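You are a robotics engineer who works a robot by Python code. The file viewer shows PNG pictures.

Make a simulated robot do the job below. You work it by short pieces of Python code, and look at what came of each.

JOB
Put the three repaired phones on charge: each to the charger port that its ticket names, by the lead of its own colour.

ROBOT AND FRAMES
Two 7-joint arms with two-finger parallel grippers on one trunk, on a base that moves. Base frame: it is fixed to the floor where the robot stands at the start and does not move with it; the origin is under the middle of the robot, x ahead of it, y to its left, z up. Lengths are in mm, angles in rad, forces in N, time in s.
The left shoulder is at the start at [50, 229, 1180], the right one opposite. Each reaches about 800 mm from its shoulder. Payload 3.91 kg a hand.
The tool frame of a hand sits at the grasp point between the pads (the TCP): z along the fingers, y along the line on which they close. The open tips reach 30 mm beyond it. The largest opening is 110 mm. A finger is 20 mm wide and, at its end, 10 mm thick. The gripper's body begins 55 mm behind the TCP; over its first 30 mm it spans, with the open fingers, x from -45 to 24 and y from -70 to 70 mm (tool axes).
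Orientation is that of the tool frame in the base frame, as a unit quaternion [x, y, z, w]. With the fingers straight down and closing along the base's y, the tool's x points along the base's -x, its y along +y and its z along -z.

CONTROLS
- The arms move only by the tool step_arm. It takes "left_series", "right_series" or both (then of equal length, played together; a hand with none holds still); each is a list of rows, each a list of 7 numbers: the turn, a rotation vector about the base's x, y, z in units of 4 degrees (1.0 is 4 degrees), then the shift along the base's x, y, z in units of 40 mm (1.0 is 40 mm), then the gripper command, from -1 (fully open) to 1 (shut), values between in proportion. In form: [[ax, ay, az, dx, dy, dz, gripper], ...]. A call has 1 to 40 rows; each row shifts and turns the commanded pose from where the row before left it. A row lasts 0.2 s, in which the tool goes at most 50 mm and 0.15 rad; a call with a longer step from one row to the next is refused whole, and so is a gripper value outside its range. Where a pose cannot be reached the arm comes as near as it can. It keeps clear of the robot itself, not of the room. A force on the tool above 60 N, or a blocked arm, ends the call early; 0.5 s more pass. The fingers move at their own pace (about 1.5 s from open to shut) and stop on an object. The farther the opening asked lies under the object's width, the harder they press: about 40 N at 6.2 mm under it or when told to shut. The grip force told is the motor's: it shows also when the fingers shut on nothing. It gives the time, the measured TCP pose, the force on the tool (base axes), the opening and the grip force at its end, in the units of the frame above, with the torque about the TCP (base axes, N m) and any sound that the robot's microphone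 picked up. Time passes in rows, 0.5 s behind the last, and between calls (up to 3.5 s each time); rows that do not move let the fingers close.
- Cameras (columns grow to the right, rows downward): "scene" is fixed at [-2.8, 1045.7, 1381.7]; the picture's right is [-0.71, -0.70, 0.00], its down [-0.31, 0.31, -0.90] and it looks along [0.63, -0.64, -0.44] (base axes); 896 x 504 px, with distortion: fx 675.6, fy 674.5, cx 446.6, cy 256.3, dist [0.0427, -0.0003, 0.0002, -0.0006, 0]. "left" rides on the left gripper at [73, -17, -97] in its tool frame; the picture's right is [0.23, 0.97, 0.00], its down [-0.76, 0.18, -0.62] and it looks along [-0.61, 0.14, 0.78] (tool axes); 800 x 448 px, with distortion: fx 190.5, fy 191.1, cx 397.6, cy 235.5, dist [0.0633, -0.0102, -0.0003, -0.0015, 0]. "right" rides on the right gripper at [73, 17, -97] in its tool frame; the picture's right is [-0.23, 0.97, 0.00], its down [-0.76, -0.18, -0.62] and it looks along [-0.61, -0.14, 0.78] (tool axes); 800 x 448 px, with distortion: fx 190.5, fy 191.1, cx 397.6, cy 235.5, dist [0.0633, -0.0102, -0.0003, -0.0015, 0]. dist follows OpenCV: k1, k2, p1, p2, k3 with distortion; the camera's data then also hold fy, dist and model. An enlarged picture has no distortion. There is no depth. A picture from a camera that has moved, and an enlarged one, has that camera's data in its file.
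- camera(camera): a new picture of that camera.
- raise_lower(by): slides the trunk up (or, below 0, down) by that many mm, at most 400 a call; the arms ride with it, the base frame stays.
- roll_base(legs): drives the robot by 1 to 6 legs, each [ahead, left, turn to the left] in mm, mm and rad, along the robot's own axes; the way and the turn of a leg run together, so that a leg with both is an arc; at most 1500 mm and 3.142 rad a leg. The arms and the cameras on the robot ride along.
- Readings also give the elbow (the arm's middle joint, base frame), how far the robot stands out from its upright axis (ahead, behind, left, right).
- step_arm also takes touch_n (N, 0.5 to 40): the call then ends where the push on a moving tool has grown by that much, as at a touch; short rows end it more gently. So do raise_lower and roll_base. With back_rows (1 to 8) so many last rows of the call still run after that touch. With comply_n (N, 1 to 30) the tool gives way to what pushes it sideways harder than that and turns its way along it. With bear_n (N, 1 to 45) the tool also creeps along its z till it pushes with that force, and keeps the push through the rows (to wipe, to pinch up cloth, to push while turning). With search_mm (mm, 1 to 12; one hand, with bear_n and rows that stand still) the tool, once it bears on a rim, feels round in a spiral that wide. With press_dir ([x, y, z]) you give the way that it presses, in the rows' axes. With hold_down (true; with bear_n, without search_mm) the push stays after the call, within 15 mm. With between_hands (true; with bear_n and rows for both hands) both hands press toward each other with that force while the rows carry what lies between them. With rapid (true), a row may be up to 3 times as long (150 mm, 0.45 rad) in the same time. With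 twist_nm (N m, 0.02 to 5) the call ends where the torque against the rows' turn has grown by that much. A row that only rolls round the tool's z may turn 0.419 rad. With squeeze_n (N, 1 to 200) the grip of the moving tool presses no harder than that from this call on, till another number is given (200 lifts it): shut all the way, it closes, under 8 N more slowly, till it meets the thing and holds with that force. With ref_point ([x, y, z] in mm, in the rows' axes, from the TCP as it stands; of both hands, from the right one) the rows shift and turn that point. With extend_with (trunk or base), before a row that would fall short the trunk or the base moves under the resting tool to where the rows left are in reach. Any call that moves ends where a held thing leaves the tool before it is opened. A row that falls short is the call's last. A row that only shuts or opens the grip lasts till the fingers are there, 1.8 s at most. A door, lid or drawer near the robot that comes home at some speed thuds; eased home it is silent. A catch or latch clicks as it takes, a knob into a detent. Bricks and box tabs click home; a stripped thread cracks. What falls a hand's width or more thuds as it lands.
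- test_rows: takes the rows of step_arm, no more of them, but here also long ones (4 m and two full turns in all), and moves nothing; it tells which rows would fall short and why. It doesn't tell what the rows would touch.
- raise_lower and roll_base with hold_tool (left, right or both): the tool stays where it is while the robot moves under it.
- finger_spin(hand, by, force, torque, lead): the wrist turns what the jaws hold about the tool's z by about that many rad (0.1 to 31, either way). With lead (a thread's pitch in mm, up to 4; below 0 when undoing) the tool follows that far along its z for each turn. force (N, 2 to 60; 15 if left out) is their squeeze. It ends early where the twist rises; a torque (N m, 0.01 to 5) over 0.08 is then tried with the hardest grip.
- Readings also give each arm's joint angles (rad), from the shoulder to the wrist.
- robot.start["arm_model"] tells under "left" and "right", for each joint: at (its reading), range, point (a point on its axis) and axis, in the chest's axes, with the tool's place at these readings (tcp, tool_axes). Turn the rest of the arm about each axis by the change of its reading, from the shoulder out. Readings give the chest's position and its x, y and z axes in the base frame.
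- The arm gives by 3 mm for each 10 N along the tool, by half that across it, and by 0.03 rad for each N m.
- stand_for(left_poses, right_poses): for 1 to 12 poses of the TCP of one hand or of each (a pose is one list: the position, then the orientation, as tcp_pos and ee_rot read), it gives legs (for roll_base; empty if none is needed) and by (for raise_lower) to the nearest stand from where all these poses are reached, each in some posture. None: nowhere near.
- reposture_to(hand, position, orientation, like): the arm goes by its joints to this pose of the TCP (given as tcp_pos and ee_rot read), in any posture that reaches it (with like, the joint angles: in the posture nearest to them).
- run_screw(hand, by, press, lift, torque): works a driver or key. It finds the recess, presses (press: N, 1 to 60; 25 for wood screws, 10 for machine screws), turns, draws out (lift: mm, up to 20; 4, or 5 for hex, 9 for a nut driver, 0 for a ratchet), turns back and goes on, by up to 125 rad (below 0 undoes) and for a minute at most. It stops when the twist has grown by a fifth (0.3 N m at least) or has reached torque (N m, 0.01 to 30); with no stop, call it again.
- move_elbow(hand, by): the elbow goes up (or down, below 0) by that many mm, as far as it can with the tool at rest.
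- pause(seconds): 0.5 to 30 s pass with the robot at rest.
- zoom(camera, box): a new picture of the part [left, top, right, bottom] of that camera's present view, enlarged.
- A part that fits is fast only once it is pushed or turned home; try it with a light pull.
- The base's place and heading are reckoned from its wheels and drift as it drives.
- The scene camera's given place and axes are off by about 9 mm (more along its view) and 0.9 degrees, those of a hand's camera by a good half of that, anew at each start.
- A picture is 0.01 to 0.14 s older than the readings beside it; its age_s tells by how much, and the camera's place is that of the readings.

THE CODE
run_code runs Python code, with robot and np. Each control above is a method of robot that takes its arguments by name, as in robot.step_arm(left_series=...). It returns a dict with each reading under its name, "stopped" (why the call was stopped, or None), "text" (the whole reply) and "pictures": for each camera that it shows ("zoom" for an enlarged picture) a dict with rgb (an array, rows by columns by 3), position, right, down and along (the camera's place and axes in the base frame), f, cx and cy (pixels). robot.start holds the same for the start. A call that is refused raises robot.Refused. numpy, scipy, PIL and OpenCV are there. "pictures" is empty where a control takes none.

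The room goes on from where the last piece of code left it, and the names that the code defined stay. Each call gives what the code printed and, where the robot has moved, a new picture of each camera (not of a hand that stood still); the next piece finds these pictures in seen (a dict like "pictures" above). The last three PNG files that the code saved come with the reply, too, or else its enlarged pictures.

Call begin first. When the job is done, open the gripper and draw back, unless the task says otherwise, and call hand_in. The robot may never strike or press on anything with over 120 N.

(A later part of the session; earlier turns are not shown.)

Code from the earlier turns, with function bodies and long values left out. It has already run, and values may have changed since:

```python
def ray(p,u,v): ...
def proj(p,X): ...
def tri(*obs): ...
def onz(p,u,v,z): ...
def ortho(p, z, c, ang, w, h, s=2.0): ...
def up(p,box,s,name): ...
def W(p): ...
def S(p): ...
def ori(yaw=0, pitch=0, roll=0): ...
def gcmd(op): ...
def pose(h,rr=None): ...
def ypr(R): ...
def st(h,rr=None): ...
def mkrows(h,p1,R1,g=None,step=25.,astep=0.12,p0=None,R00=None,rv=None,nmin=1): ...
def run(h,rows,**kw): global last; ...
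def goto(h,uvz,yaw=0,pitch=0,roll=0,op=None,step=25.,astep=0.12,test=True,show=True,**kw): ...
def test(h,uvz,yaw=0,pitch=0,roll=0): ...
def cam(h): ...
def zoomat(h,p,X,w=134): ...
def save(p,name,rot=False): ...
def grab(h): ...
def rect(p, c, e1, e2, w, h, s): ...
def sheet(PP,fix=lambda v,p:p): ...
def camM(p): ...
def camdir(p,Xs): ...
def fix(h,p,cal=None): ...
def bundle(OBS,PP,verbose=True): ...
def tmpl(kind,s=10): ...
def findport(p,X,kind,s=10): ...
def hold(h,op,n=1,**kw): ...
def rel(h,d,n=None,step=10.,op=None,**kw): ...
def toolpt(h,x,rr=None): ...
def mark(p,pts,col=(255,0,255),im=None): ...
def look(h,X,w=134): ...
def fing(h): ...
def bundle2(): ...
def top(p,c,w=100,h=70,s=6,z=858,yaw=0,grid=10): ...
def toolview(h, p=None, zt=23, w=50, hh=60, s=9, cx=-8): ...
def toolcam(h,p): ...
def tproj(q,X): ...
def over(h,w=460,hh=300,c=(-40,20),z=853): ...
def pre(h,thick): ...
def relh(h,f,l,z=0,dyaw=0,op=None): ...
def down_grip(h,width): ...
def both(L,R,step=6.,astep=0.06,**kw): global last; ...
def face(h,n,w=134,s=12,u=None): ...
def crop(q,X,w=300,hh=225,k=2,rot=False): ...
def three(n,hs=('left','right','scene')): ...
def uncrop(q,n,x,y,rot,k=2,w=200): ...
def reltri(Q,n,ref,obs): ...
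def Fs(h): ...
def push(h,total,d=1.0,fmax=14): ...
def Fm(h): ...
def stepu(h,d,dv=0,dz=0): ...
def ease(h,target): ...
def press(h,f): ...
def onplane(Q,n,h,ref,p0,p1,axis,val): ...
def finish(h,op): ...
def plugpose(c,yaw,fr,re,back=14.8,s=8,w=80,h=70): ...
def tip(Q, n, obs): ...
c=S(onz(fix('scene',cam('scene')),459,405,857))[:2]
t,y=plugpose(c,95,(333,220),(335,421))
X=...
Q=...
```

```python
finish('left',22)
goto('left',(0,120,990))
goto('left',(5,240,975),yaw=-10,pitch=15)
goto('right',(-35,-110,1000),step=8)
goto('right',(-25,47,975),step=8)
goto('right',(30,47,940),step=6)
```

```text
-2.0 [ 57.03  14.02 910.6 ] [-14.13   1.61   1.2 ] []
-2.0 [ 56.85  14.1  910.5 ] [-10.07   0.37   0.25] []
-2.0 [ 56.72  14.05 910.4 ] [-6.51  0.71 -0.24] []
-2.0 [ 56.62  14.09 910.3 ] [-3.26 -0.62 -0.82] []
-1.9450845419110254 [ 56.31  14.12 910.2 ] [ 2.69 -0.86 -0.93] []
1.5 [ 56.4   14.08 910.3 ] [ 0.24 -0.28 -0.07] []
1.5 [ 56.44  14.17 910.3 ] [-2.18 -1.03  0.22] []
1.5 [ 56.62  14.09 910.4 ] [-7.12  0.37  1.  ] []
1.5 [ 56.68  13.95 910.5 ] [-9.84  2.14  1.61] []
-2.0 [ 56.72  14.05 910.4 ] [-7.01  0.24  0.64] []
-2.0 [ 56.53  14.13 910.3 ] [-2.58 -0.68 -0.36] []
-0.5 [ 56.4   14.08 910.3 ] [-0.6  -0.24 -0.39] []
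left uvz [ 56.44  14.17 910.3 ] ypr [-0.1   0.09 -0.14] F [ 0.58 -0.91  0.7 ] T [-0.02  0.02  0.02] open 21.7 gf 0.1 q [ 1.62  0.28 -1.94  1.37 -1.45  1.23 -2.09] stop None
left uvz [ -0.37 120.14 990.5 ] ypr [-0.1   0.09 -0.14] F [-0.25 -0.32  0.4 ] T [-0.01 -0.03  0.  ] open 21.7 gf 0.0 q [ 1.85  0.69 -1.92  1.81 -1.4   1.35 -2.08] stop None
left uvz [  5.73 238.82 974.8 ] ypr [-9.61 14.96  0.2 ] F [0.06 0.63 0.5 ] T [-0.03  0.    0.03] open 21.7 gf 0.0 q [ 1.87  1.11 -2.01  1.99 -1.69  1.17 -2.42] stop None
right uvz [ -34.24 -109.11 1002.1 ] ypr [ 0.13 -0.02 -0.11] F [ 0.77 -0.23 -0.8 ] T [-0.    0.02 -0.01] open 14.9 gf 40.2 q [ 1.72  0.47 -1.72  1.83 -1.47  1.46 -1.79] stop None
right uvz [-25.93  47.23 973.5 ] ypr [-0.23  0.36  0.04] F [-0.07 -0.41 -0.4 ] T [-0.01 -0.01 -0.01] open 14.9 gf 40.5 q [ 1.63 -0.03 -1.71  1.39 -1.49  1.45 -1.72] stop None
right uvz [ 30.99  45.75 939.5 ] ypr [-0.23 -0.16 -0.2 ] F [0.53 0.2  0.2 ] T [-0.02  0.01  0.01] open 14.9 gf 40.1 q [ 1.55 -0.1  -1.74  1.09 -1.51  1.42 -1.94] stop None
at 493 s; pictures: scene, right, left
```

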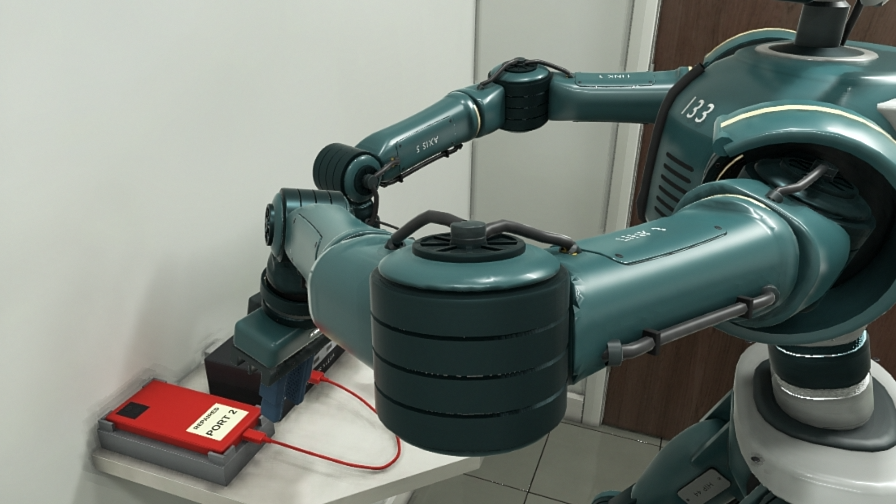

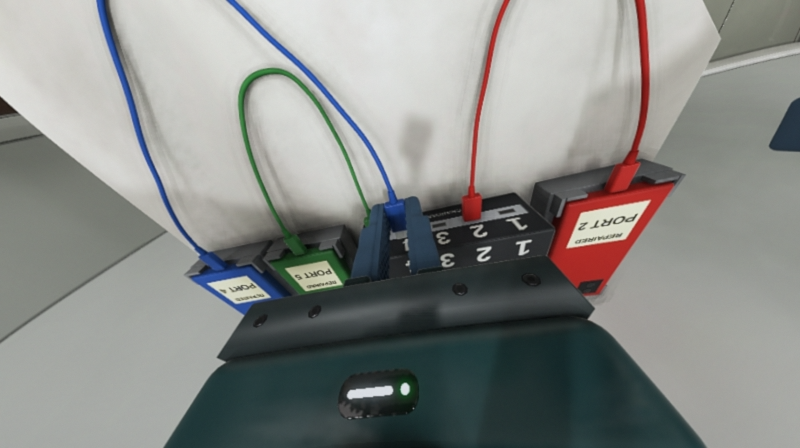

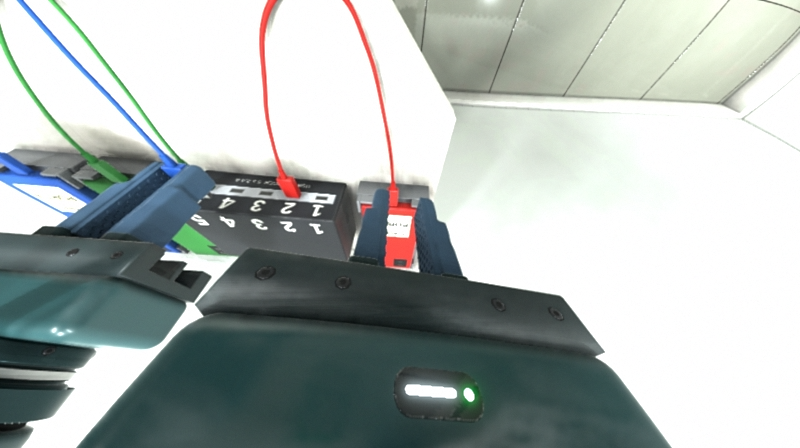

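```python
goto('left',(45,235,965),yaw=0,pitch=0)
goto('right',(34,47.2,909.9),step=5)
goto('right',(43,47.2,909.9),step=3)
last=robot.pause(seconds=0.5);st('right')
b,_=toolview('right',zt=21.5);save(b,'tv.png')
Q=three('p4',('right','left','scene'))
```

```text
left uvz [ 44.26 235.13 965.5 ] ypr [-0.35 -0.41 -0.27] F [0.93 1.12 0.1 ] T [ 0.01 -0.01  0.  ] open 21.7 gf 0.0 q [ 1.79  0.86 -1.98  1.61 -1.43  1.33 -2.46] stop None
right uvz [ 35.01  47.9  909.5 ] ypr [-0.35 -0.16 -0.2 ] F [-0.1  -0.72  0.2 ] T [-0.01 -0.04  0.01] open 14.9 gf 40.1 q [ 1.5  -0.13 -1.76  1.04 -1.54  1.38 -1.96] stop None
right uvz [ 41.89  46.15 911.1 ] ypr [ 0.01  0.11 -0.02] F [ 0.17  0.14 -0.3 ] T [ 0.01 -0.01  0.01] open 14.9 gf 39.8 q [ 1.5  -0.13 -1.76  1.   -1.53  1.38 -2.  ] stop None
right uvz [ 41.79  46.41 911.2 ] ypr [ 0.01  0.09 -0.14] F [ 0.39  0.38 -0.4 ] T [-0.    0.04 -0.05] open 14.9 gf 40.1 q [ 1.5  -0.13 -1.76  1.   -1.53  1.38 -2.  ] stop None
right port seen at [ 71.92  46.75 883.4 ] 0.5
left port seen at [ 71.92  46.75 882.9 ] 0.36
scene port seen at [ 71.92  41.55 889.1 ] 0.27
at 497 s; pictures: scene, right, left, tv.png, three.png
```

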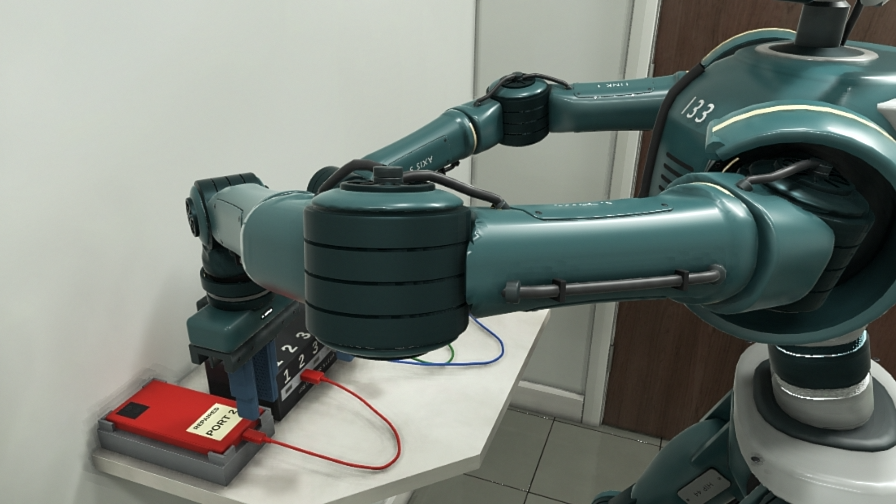

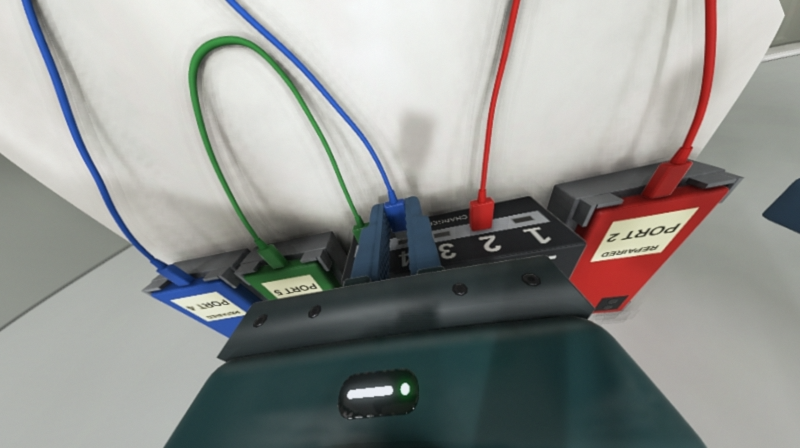

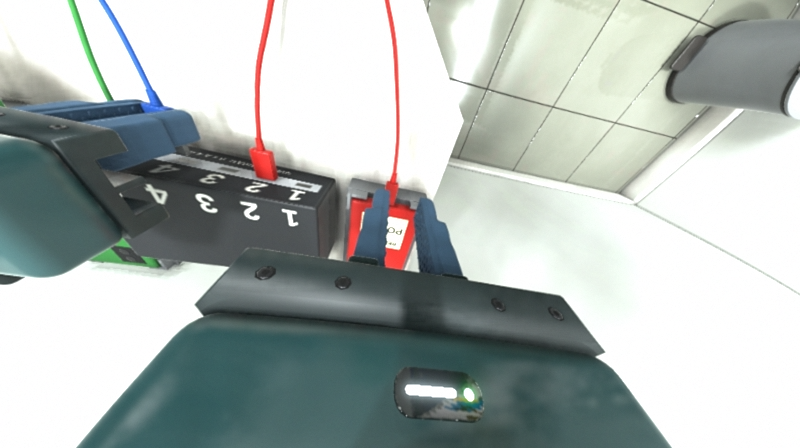

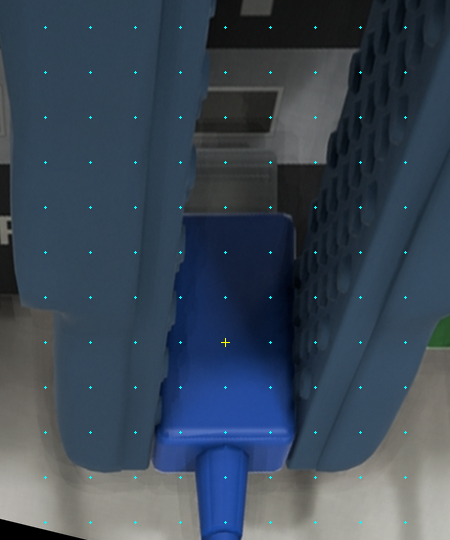

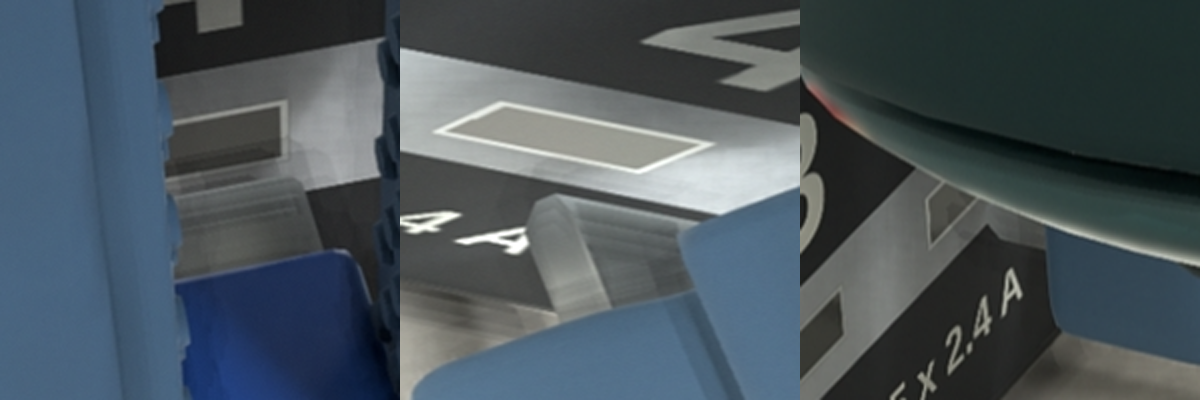

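```python
X=tip(Q,'p4',[('right',(0,-7.25,0),(288,128.5),(0,-5.45,1.15),(290,177)),('left',(0,0,0),(570,137.5),(0,5.45,1.15),(559,194))])
if abs(X[1])<1.2 and abs(X[2])<1.2:
    rel('right',(-X[0]-1.3,-X[1],-X[2]),n=3)
    push('right',22,1.0,16);st('right')
    Q=three('p4',('right','left'))
```

```text
tip [-6.35 -0.48  1.23] res [0.15 0.15]
at 497 s; pictures: none, as the robot has not moved
```

```python
rel('right',(-X[0]-1.5,-X[1],-X[2]),n=3);last=robot.pause(seconds=0.5);st('right')
Q=three('p4',('right','left'))
```

```text
right uvz [ 46.97  47.72 911.2 ] ypr [ 0.01  0.09 -0.14] F [ 0.54 -1.01  0.1 ] T [ 0.01 -0.04  0.04] open 14.9 gf 40.3 q [ 1.5  -0.14 -1.76  0.98 -1.53  1.38 -2.02] stop None
right port seen at [ 71.92  46.05 884.  ] 0.53
left port seen at [ 71.92  49.55 881.3 ] 0.26
at 498 s; pictures: scene, right, three.png
```

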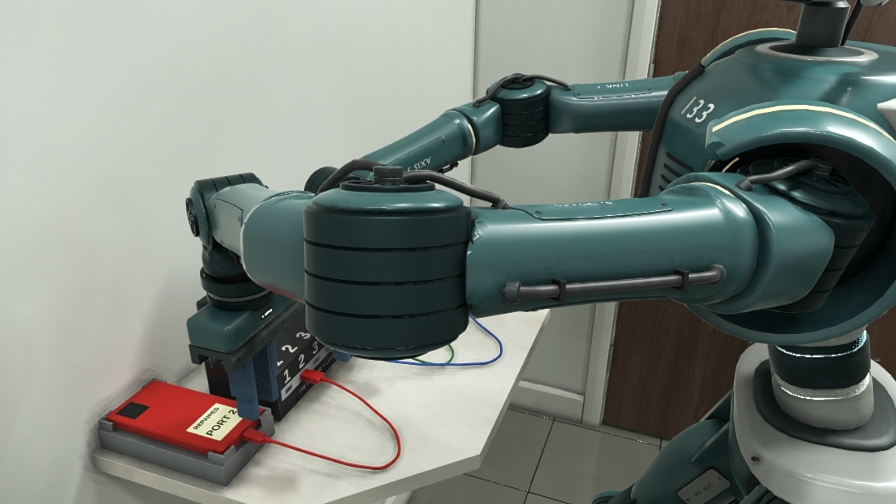

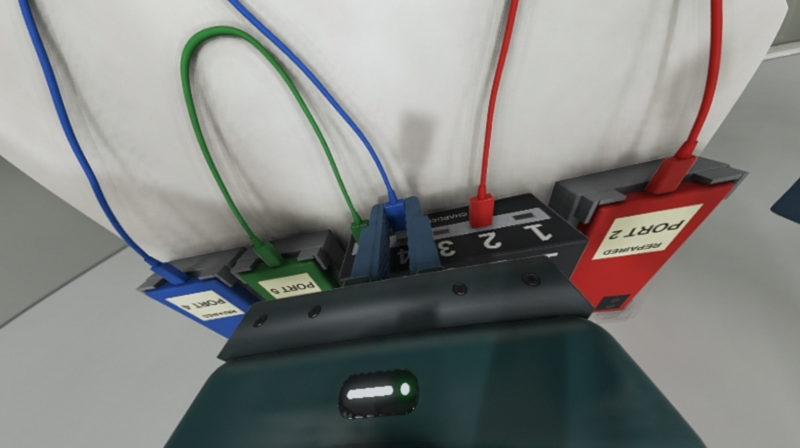

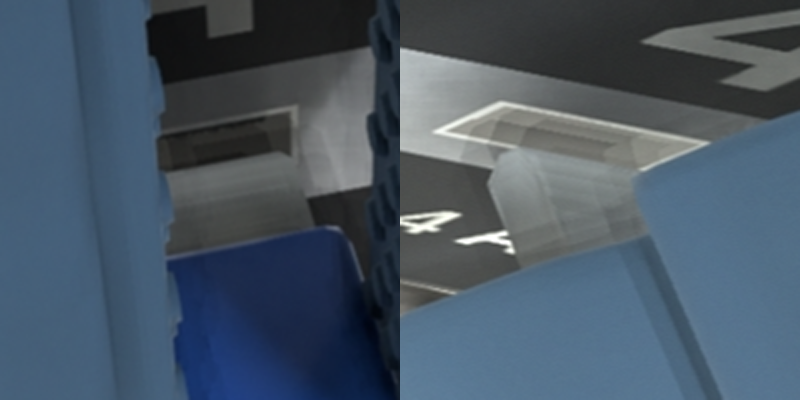

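```python
X=tip(Q,'p4',[('right',(0,-7.25,0),(298,134),(0,-5.45,1.15),(280,152)),('left',(0,0,0),(570,137.5),(0,5.45,1.15),(520,148))])
if abs(X[1])<1.0 and abs(X[2])<1.0:
    rel('right',(0,-X[1],-X[2]))
    push('right',22,1.0,16);st('right')
    Q=three('p4',('right','left'))
```

```text
tip [-2.63  0.13  0.42] res [0.02 0.02]
1.0 [ 46.66  46.77 909.  ] [-0.15 -0.59 -0.2 ] []
2.0 [ 48.47  47.16 908.8 ] [-0.04 -1.08  0.2 ] []
3.0 [ 49.28  47.24 909.5 ] [-0.58 -0.07  0.5 ] []
4.0 [ 49.68  46.19 909.9 ] [-0.92 -0.35 -0.8 ] []
5.0 [ 51.52  46.13 910.  ] [-2.2  -0.77  0.9 ] []
6.0 [ 51.52  46.13 910.  ] [-2.64 -1.01 -0.2 ] []
7.0 [ 51.97  46.15 910.  ] [-4.78 -1.15  0.3 ] []
8.0 [ 51.92  49.24 911.1 ] [-5.17 -1.53  1.  ] []
9.0 [ 52.14  49.25 911.1 ] [-6.02 -2.46  1.5 ] []
10.0 [ 52.34  47.74 910.4 ] [-7.18 -2.6   1.9 ] []
11.0 [ 52.62  47.62 910.4 ] [-8.44 -1.5   1.6 ] []
12.0 [ 54.08  45.98 911.2 ] [-10.33  -3.28   2.6 ] []
13.0 [ 55.25  46.88 910.2 ] [-8.65 -2.72  1.2 ] ['heard: snap']
14.0 [ 55.74  46.77 910.2 ] [-8.77 -2.    1.7 ] []
15.0 [ 57.53  46.85 909.9 ] [-8.06 -1.88  2.6 ] []
16.0 [ 58.07  46.83 909.9 ] [-8.71 -1.38  2.8 ] []
17.0 [ 58.58  46.49 909.4 ] [-11.74  -2.76   2.3 ] []
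18.0 [ 58.67  46.45 909.5 ] [-13.89  -2.68   3.6 ] []
19.0 [ 58.8  46.5 909.5] [-17.48  -2.62   2.9 ] []
right uvz [ 58.8  46.5 909.5] ypr [ 0.24 -0.88 -0.28] F [-17.48  -2.62   2.9 ] T [-0.11  0.35 -0.08] open 14.9 gf 40.4 q [ 1.48 -0.19 -1.75  0.85 -1.51  1.4  -2.1 ] stop None
right port seen at [ 71.92  44.65 888.5 ] 0.49
left port seen at [ 71.92  50.25 883.3 ] 0.38
at 516 s; pictures: scene, right, three.png
```

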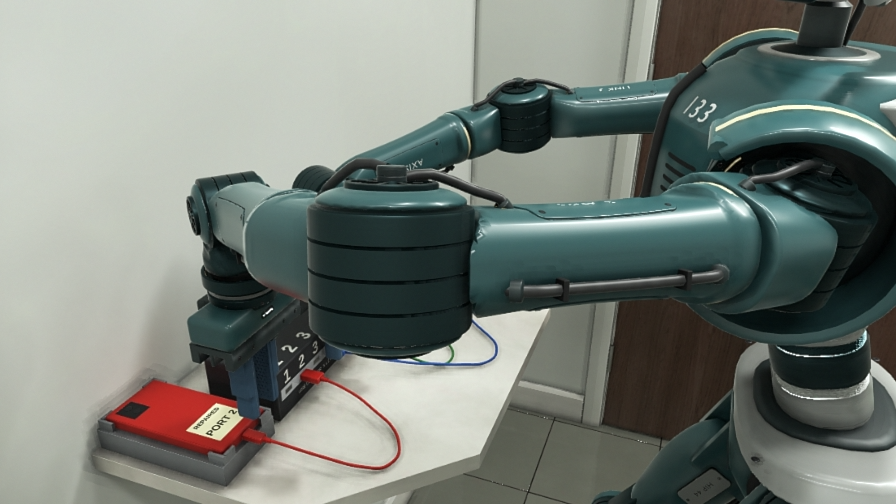

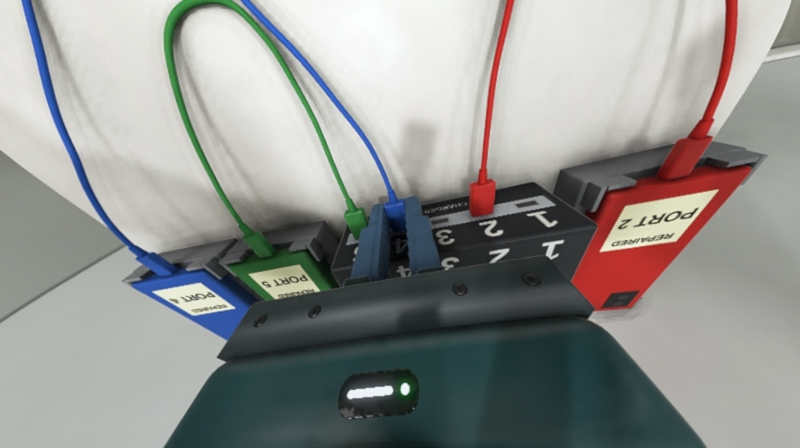

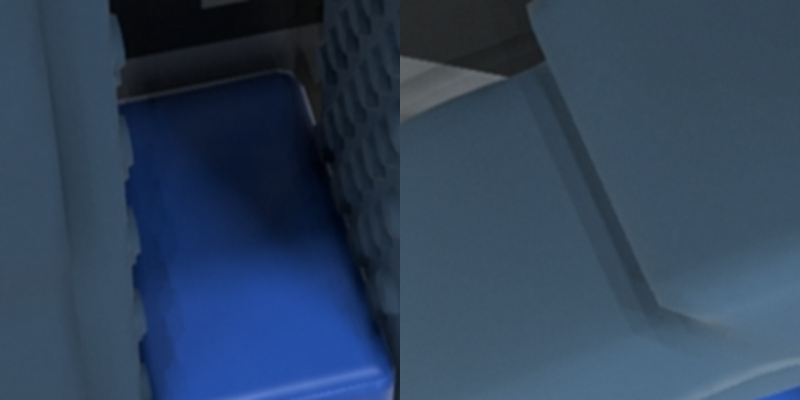

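```python
finish('right',20)
goto('right',(50,47,1000),step=10)
goto('left',(-60,260,1120),op=60)
goto('right',(75,60,1010),op=100)
a=look('right',(60,60,885),200)
goto('right',(75,-120,1010))
b=look('right',(60,-123,885),200)
save(np.vstack([top(a,(50,62),160,70,6,z=887.5,grid=0),top(b,(50,-123),160,70,6,z=887,grid=0)]),'top.png')
```

```text
-2.0 [ 58.67  46.45 909.4 ] [-11.66  -2.42   2.28] []
-2.0 [ 58.53  46.4  909.4 ] [-6.9  -1.8   0.02] []
-2.0 [ 58.44  46.44 909.3 ] [-4.89 -0.7  -0.34] []
-2.0 [ 58.31  46.39 909.2 ] [-0.25 -0.06 -0.31] []
-0.7391147817682594 [ 58.18  46.34 909.2 ] [ 2.24  1.22 -0.38] []
1.5 [ 58.31  46.39 909.2 ] [ 0.18  0.43 -0.17] []
1.5 [ 58.31  46.39 909.3 ] [-2.41  0.34  0.16] []
1.5 [ 58.44  46.44 909.3 ] [-6.85 -1.68  2.71] []
1.5 [ 58.53  46.4  909.4 ] [-9.03 -1.31  2.73] []
-2.0 [ 58.44  46.44 909.3 ] [-6.71 -1.48  2.27] []
-2.0 [ 58.31  46.39 909.2 ] [-2.91  0.16  1.87] []
-0.563139901434683 [ 58.31  46.39 909.2 ] [-2.74 -0.92  2.1 ] []
-0.5 [ 58.22  46.43 909.1 ] [-0.75  0.08  2.42] []
right uvz [ 57.82  47.27 908.6 ] ypr [0.01 0.14 0.09] F [ 0.75 -0.77 -0.2 ] T [ 0.01 -0.01 -0.01] open 19.8 gf 0.2 q [ 1.49 -0.17 -1.76  0.9  -1.53  1.38 -2.07] stop None
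right uvz [  49.39   47.74 1000.3 ] ypr [0.01 0.14 0.09] F [ 0.38 -0.39  0.3 ] T [0.   0.01 0.01] open 19.8 gf 0.0 q [ 1.64 -0.13 -1.67  1.   -1.46  1.52 -2.02] stop None
left uvz [ -61.37  261.68 1119.9 ] ypr [ 0.13  0.34 -0.07] F [ 0.6   0.61 -0.3 ] T [-0.09 -0.    0.  ] open 59.5 gf 0.0 q [ 2.16  1.16 -1.85  1.96 -1.26  1.72 -2.35] stop None
right uvz [  75.74   59.98 1010.4 ] ypr [ 0.01 -0.14 -0.09] F [-1.58  0.38 -0.2 ] T [ 0.03  0.03 -0.01] open 85.4 gf 2.0 q [ 1.64 -0.25 -1.66  0.73 -1.44  1.56 -2.16] stop None
right uvz [  73.6  -121.11 1009.9 ] ypr [0.01 0.25 0.06] F [ 1.01  0.54 -0.6 ] T [0.02 0.01 0.02] open 100.0 gf 0.1 q [ 1.7   0.35 -1.7   1.35 -1.44  1.51 -2.15] stop None
at 540 s; pictures: scene, right, left, top.png
```

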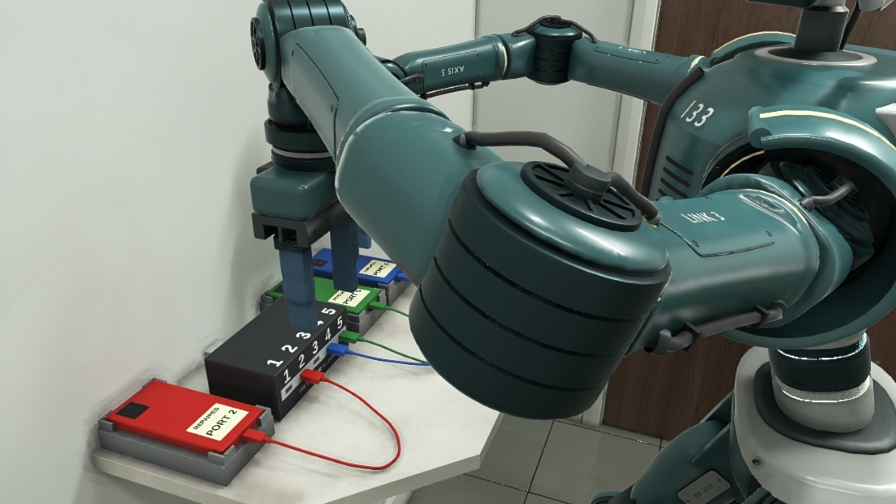

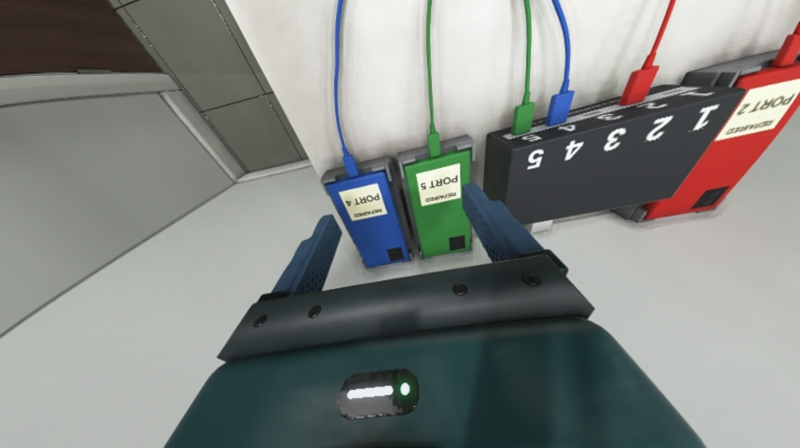

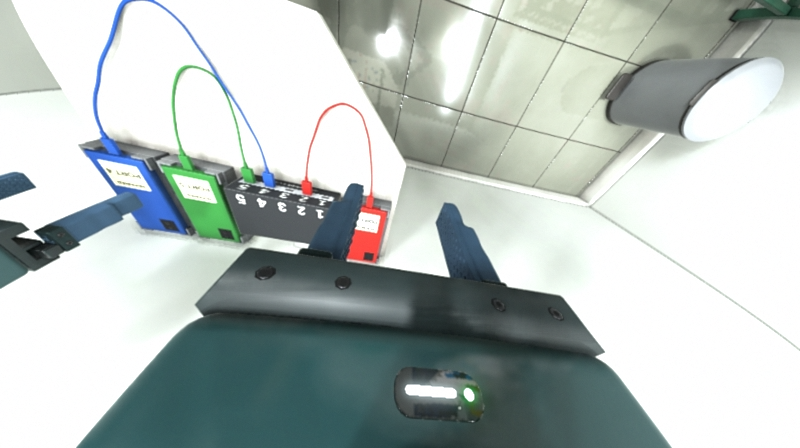

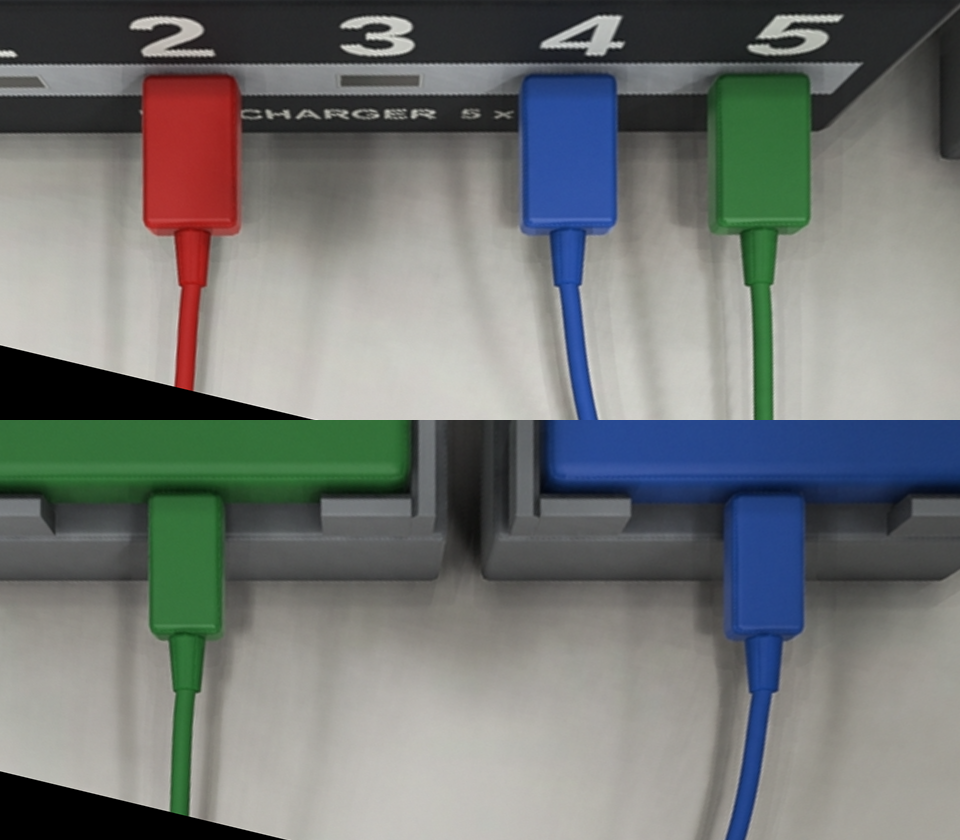

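```python
goto('right',(-120,-260,1150),op=110)
goto('left',(-150,120,1180),op=110)
last=robot.pause(seconds=3);print([l for l in last['text'].split('\n') if 'heard' in l]);st('left');st('right')
save(look('scene',(90,150,880),300),'s1.png')
save(look('scene',(70,-50,880),260),'s2.png')
```

```text
right uvz [-117.78 -259.86 1150.2 ] ypr [-0.1   0.02  0.11] F [ 0.78 -0.46 -1.2 ] T [-0.03 -0.03 -0.02] open 110.0 gf 0.1 q [ 2.01  1.   -1.49  2.15 -1.11  1.81 -1.93] stop None
left uvz [-148.43  117.53 1183.  ] ypr [ 0.13  0.22 -0.05] F [0.15 0.59 0.2 ] T [-0.01  0.01  0.01] open 110.0 gf 0.0 q [ 2.32  0.84 -1.69  2.15 -0.92  1.67 -1.83] stop None
[]
left uvz [-147.33  119.01 1182.8 ] ypr [ 0.13  0.22 -0.05] F [-0.27  0.12 -0.7 ] T [-0.03  0.03  0.  ] open 110.0 gf 0.0 q [ 2.32  0.84 -1.69  2.15 -0.92  1.67 -1.83] stop None
right uvz [-117.82 -259.95 1150.3 ] ypr [-0.1   0.02  0.11] F [-0.72  0.1   0.5 ] T [ 0.01 -0.    0.04] open 110.0 gf 0.1 q [ 2.01  1.   -1.49  2.15 -1.11  1.81 -1.93] stop None
at 548 s; pictures: scene, right, left, s1.png, s2.png
```

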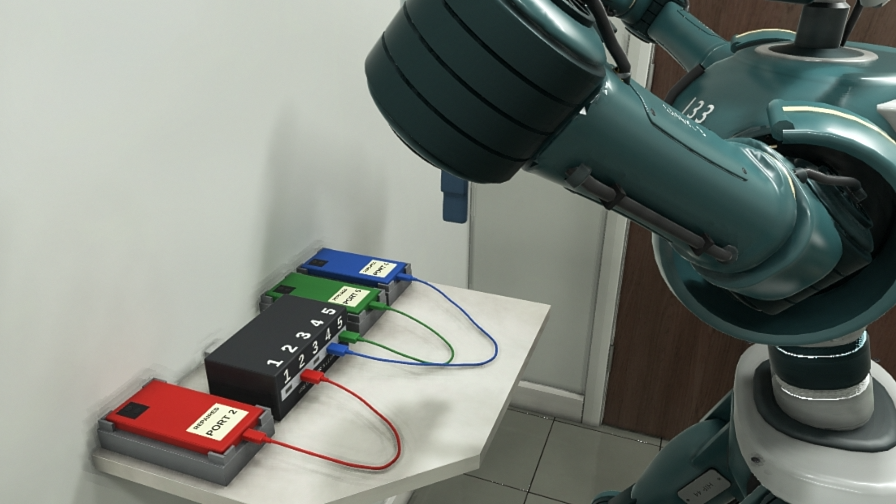

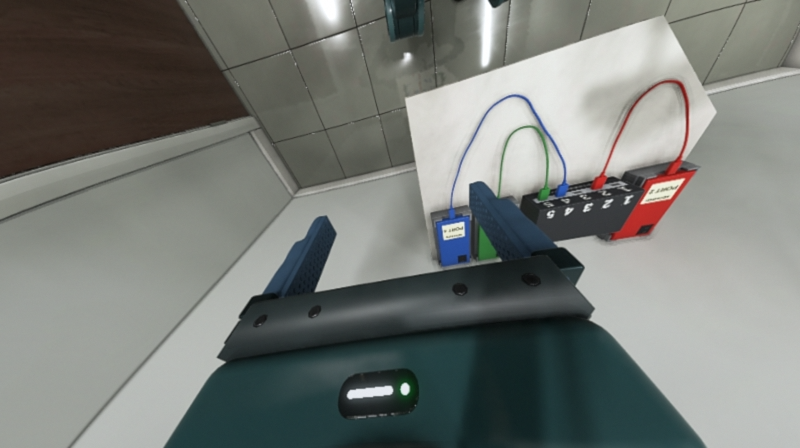

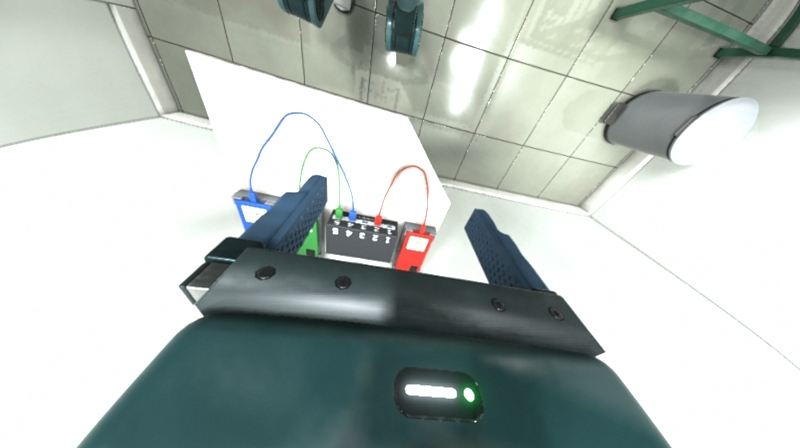

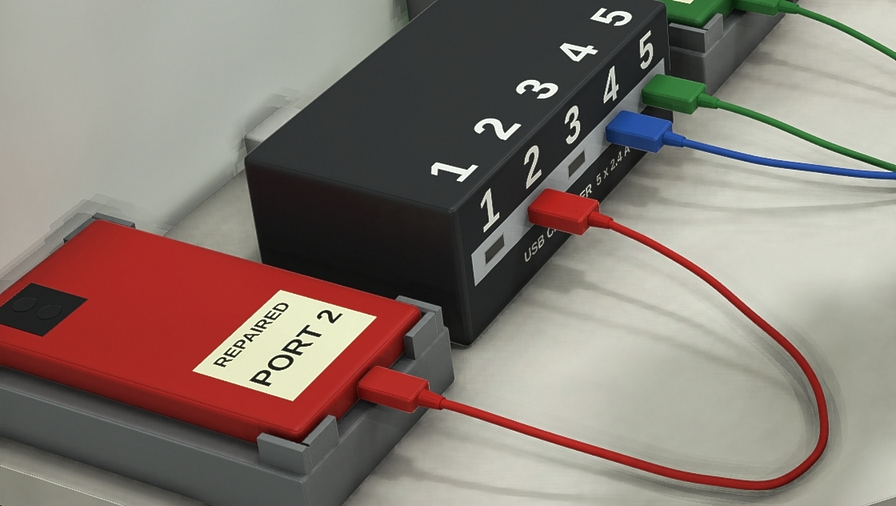

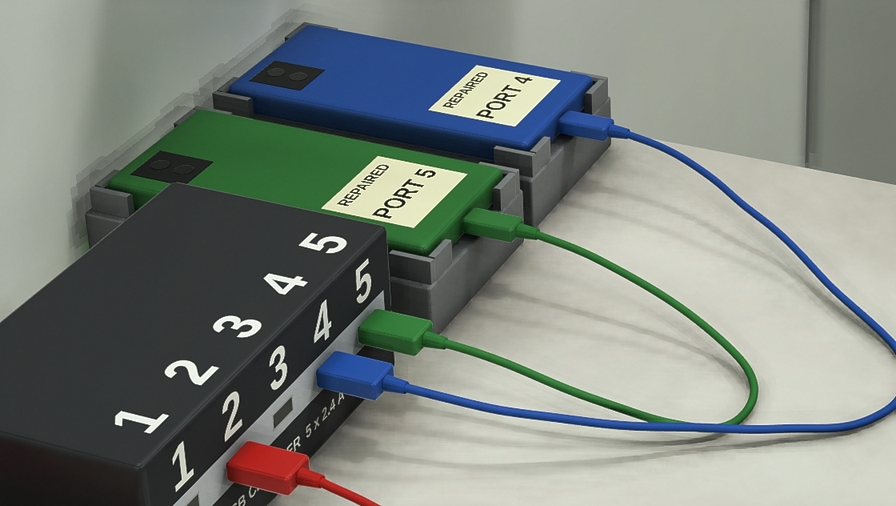

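Request:
hand_in()

```text
Handed in.
```

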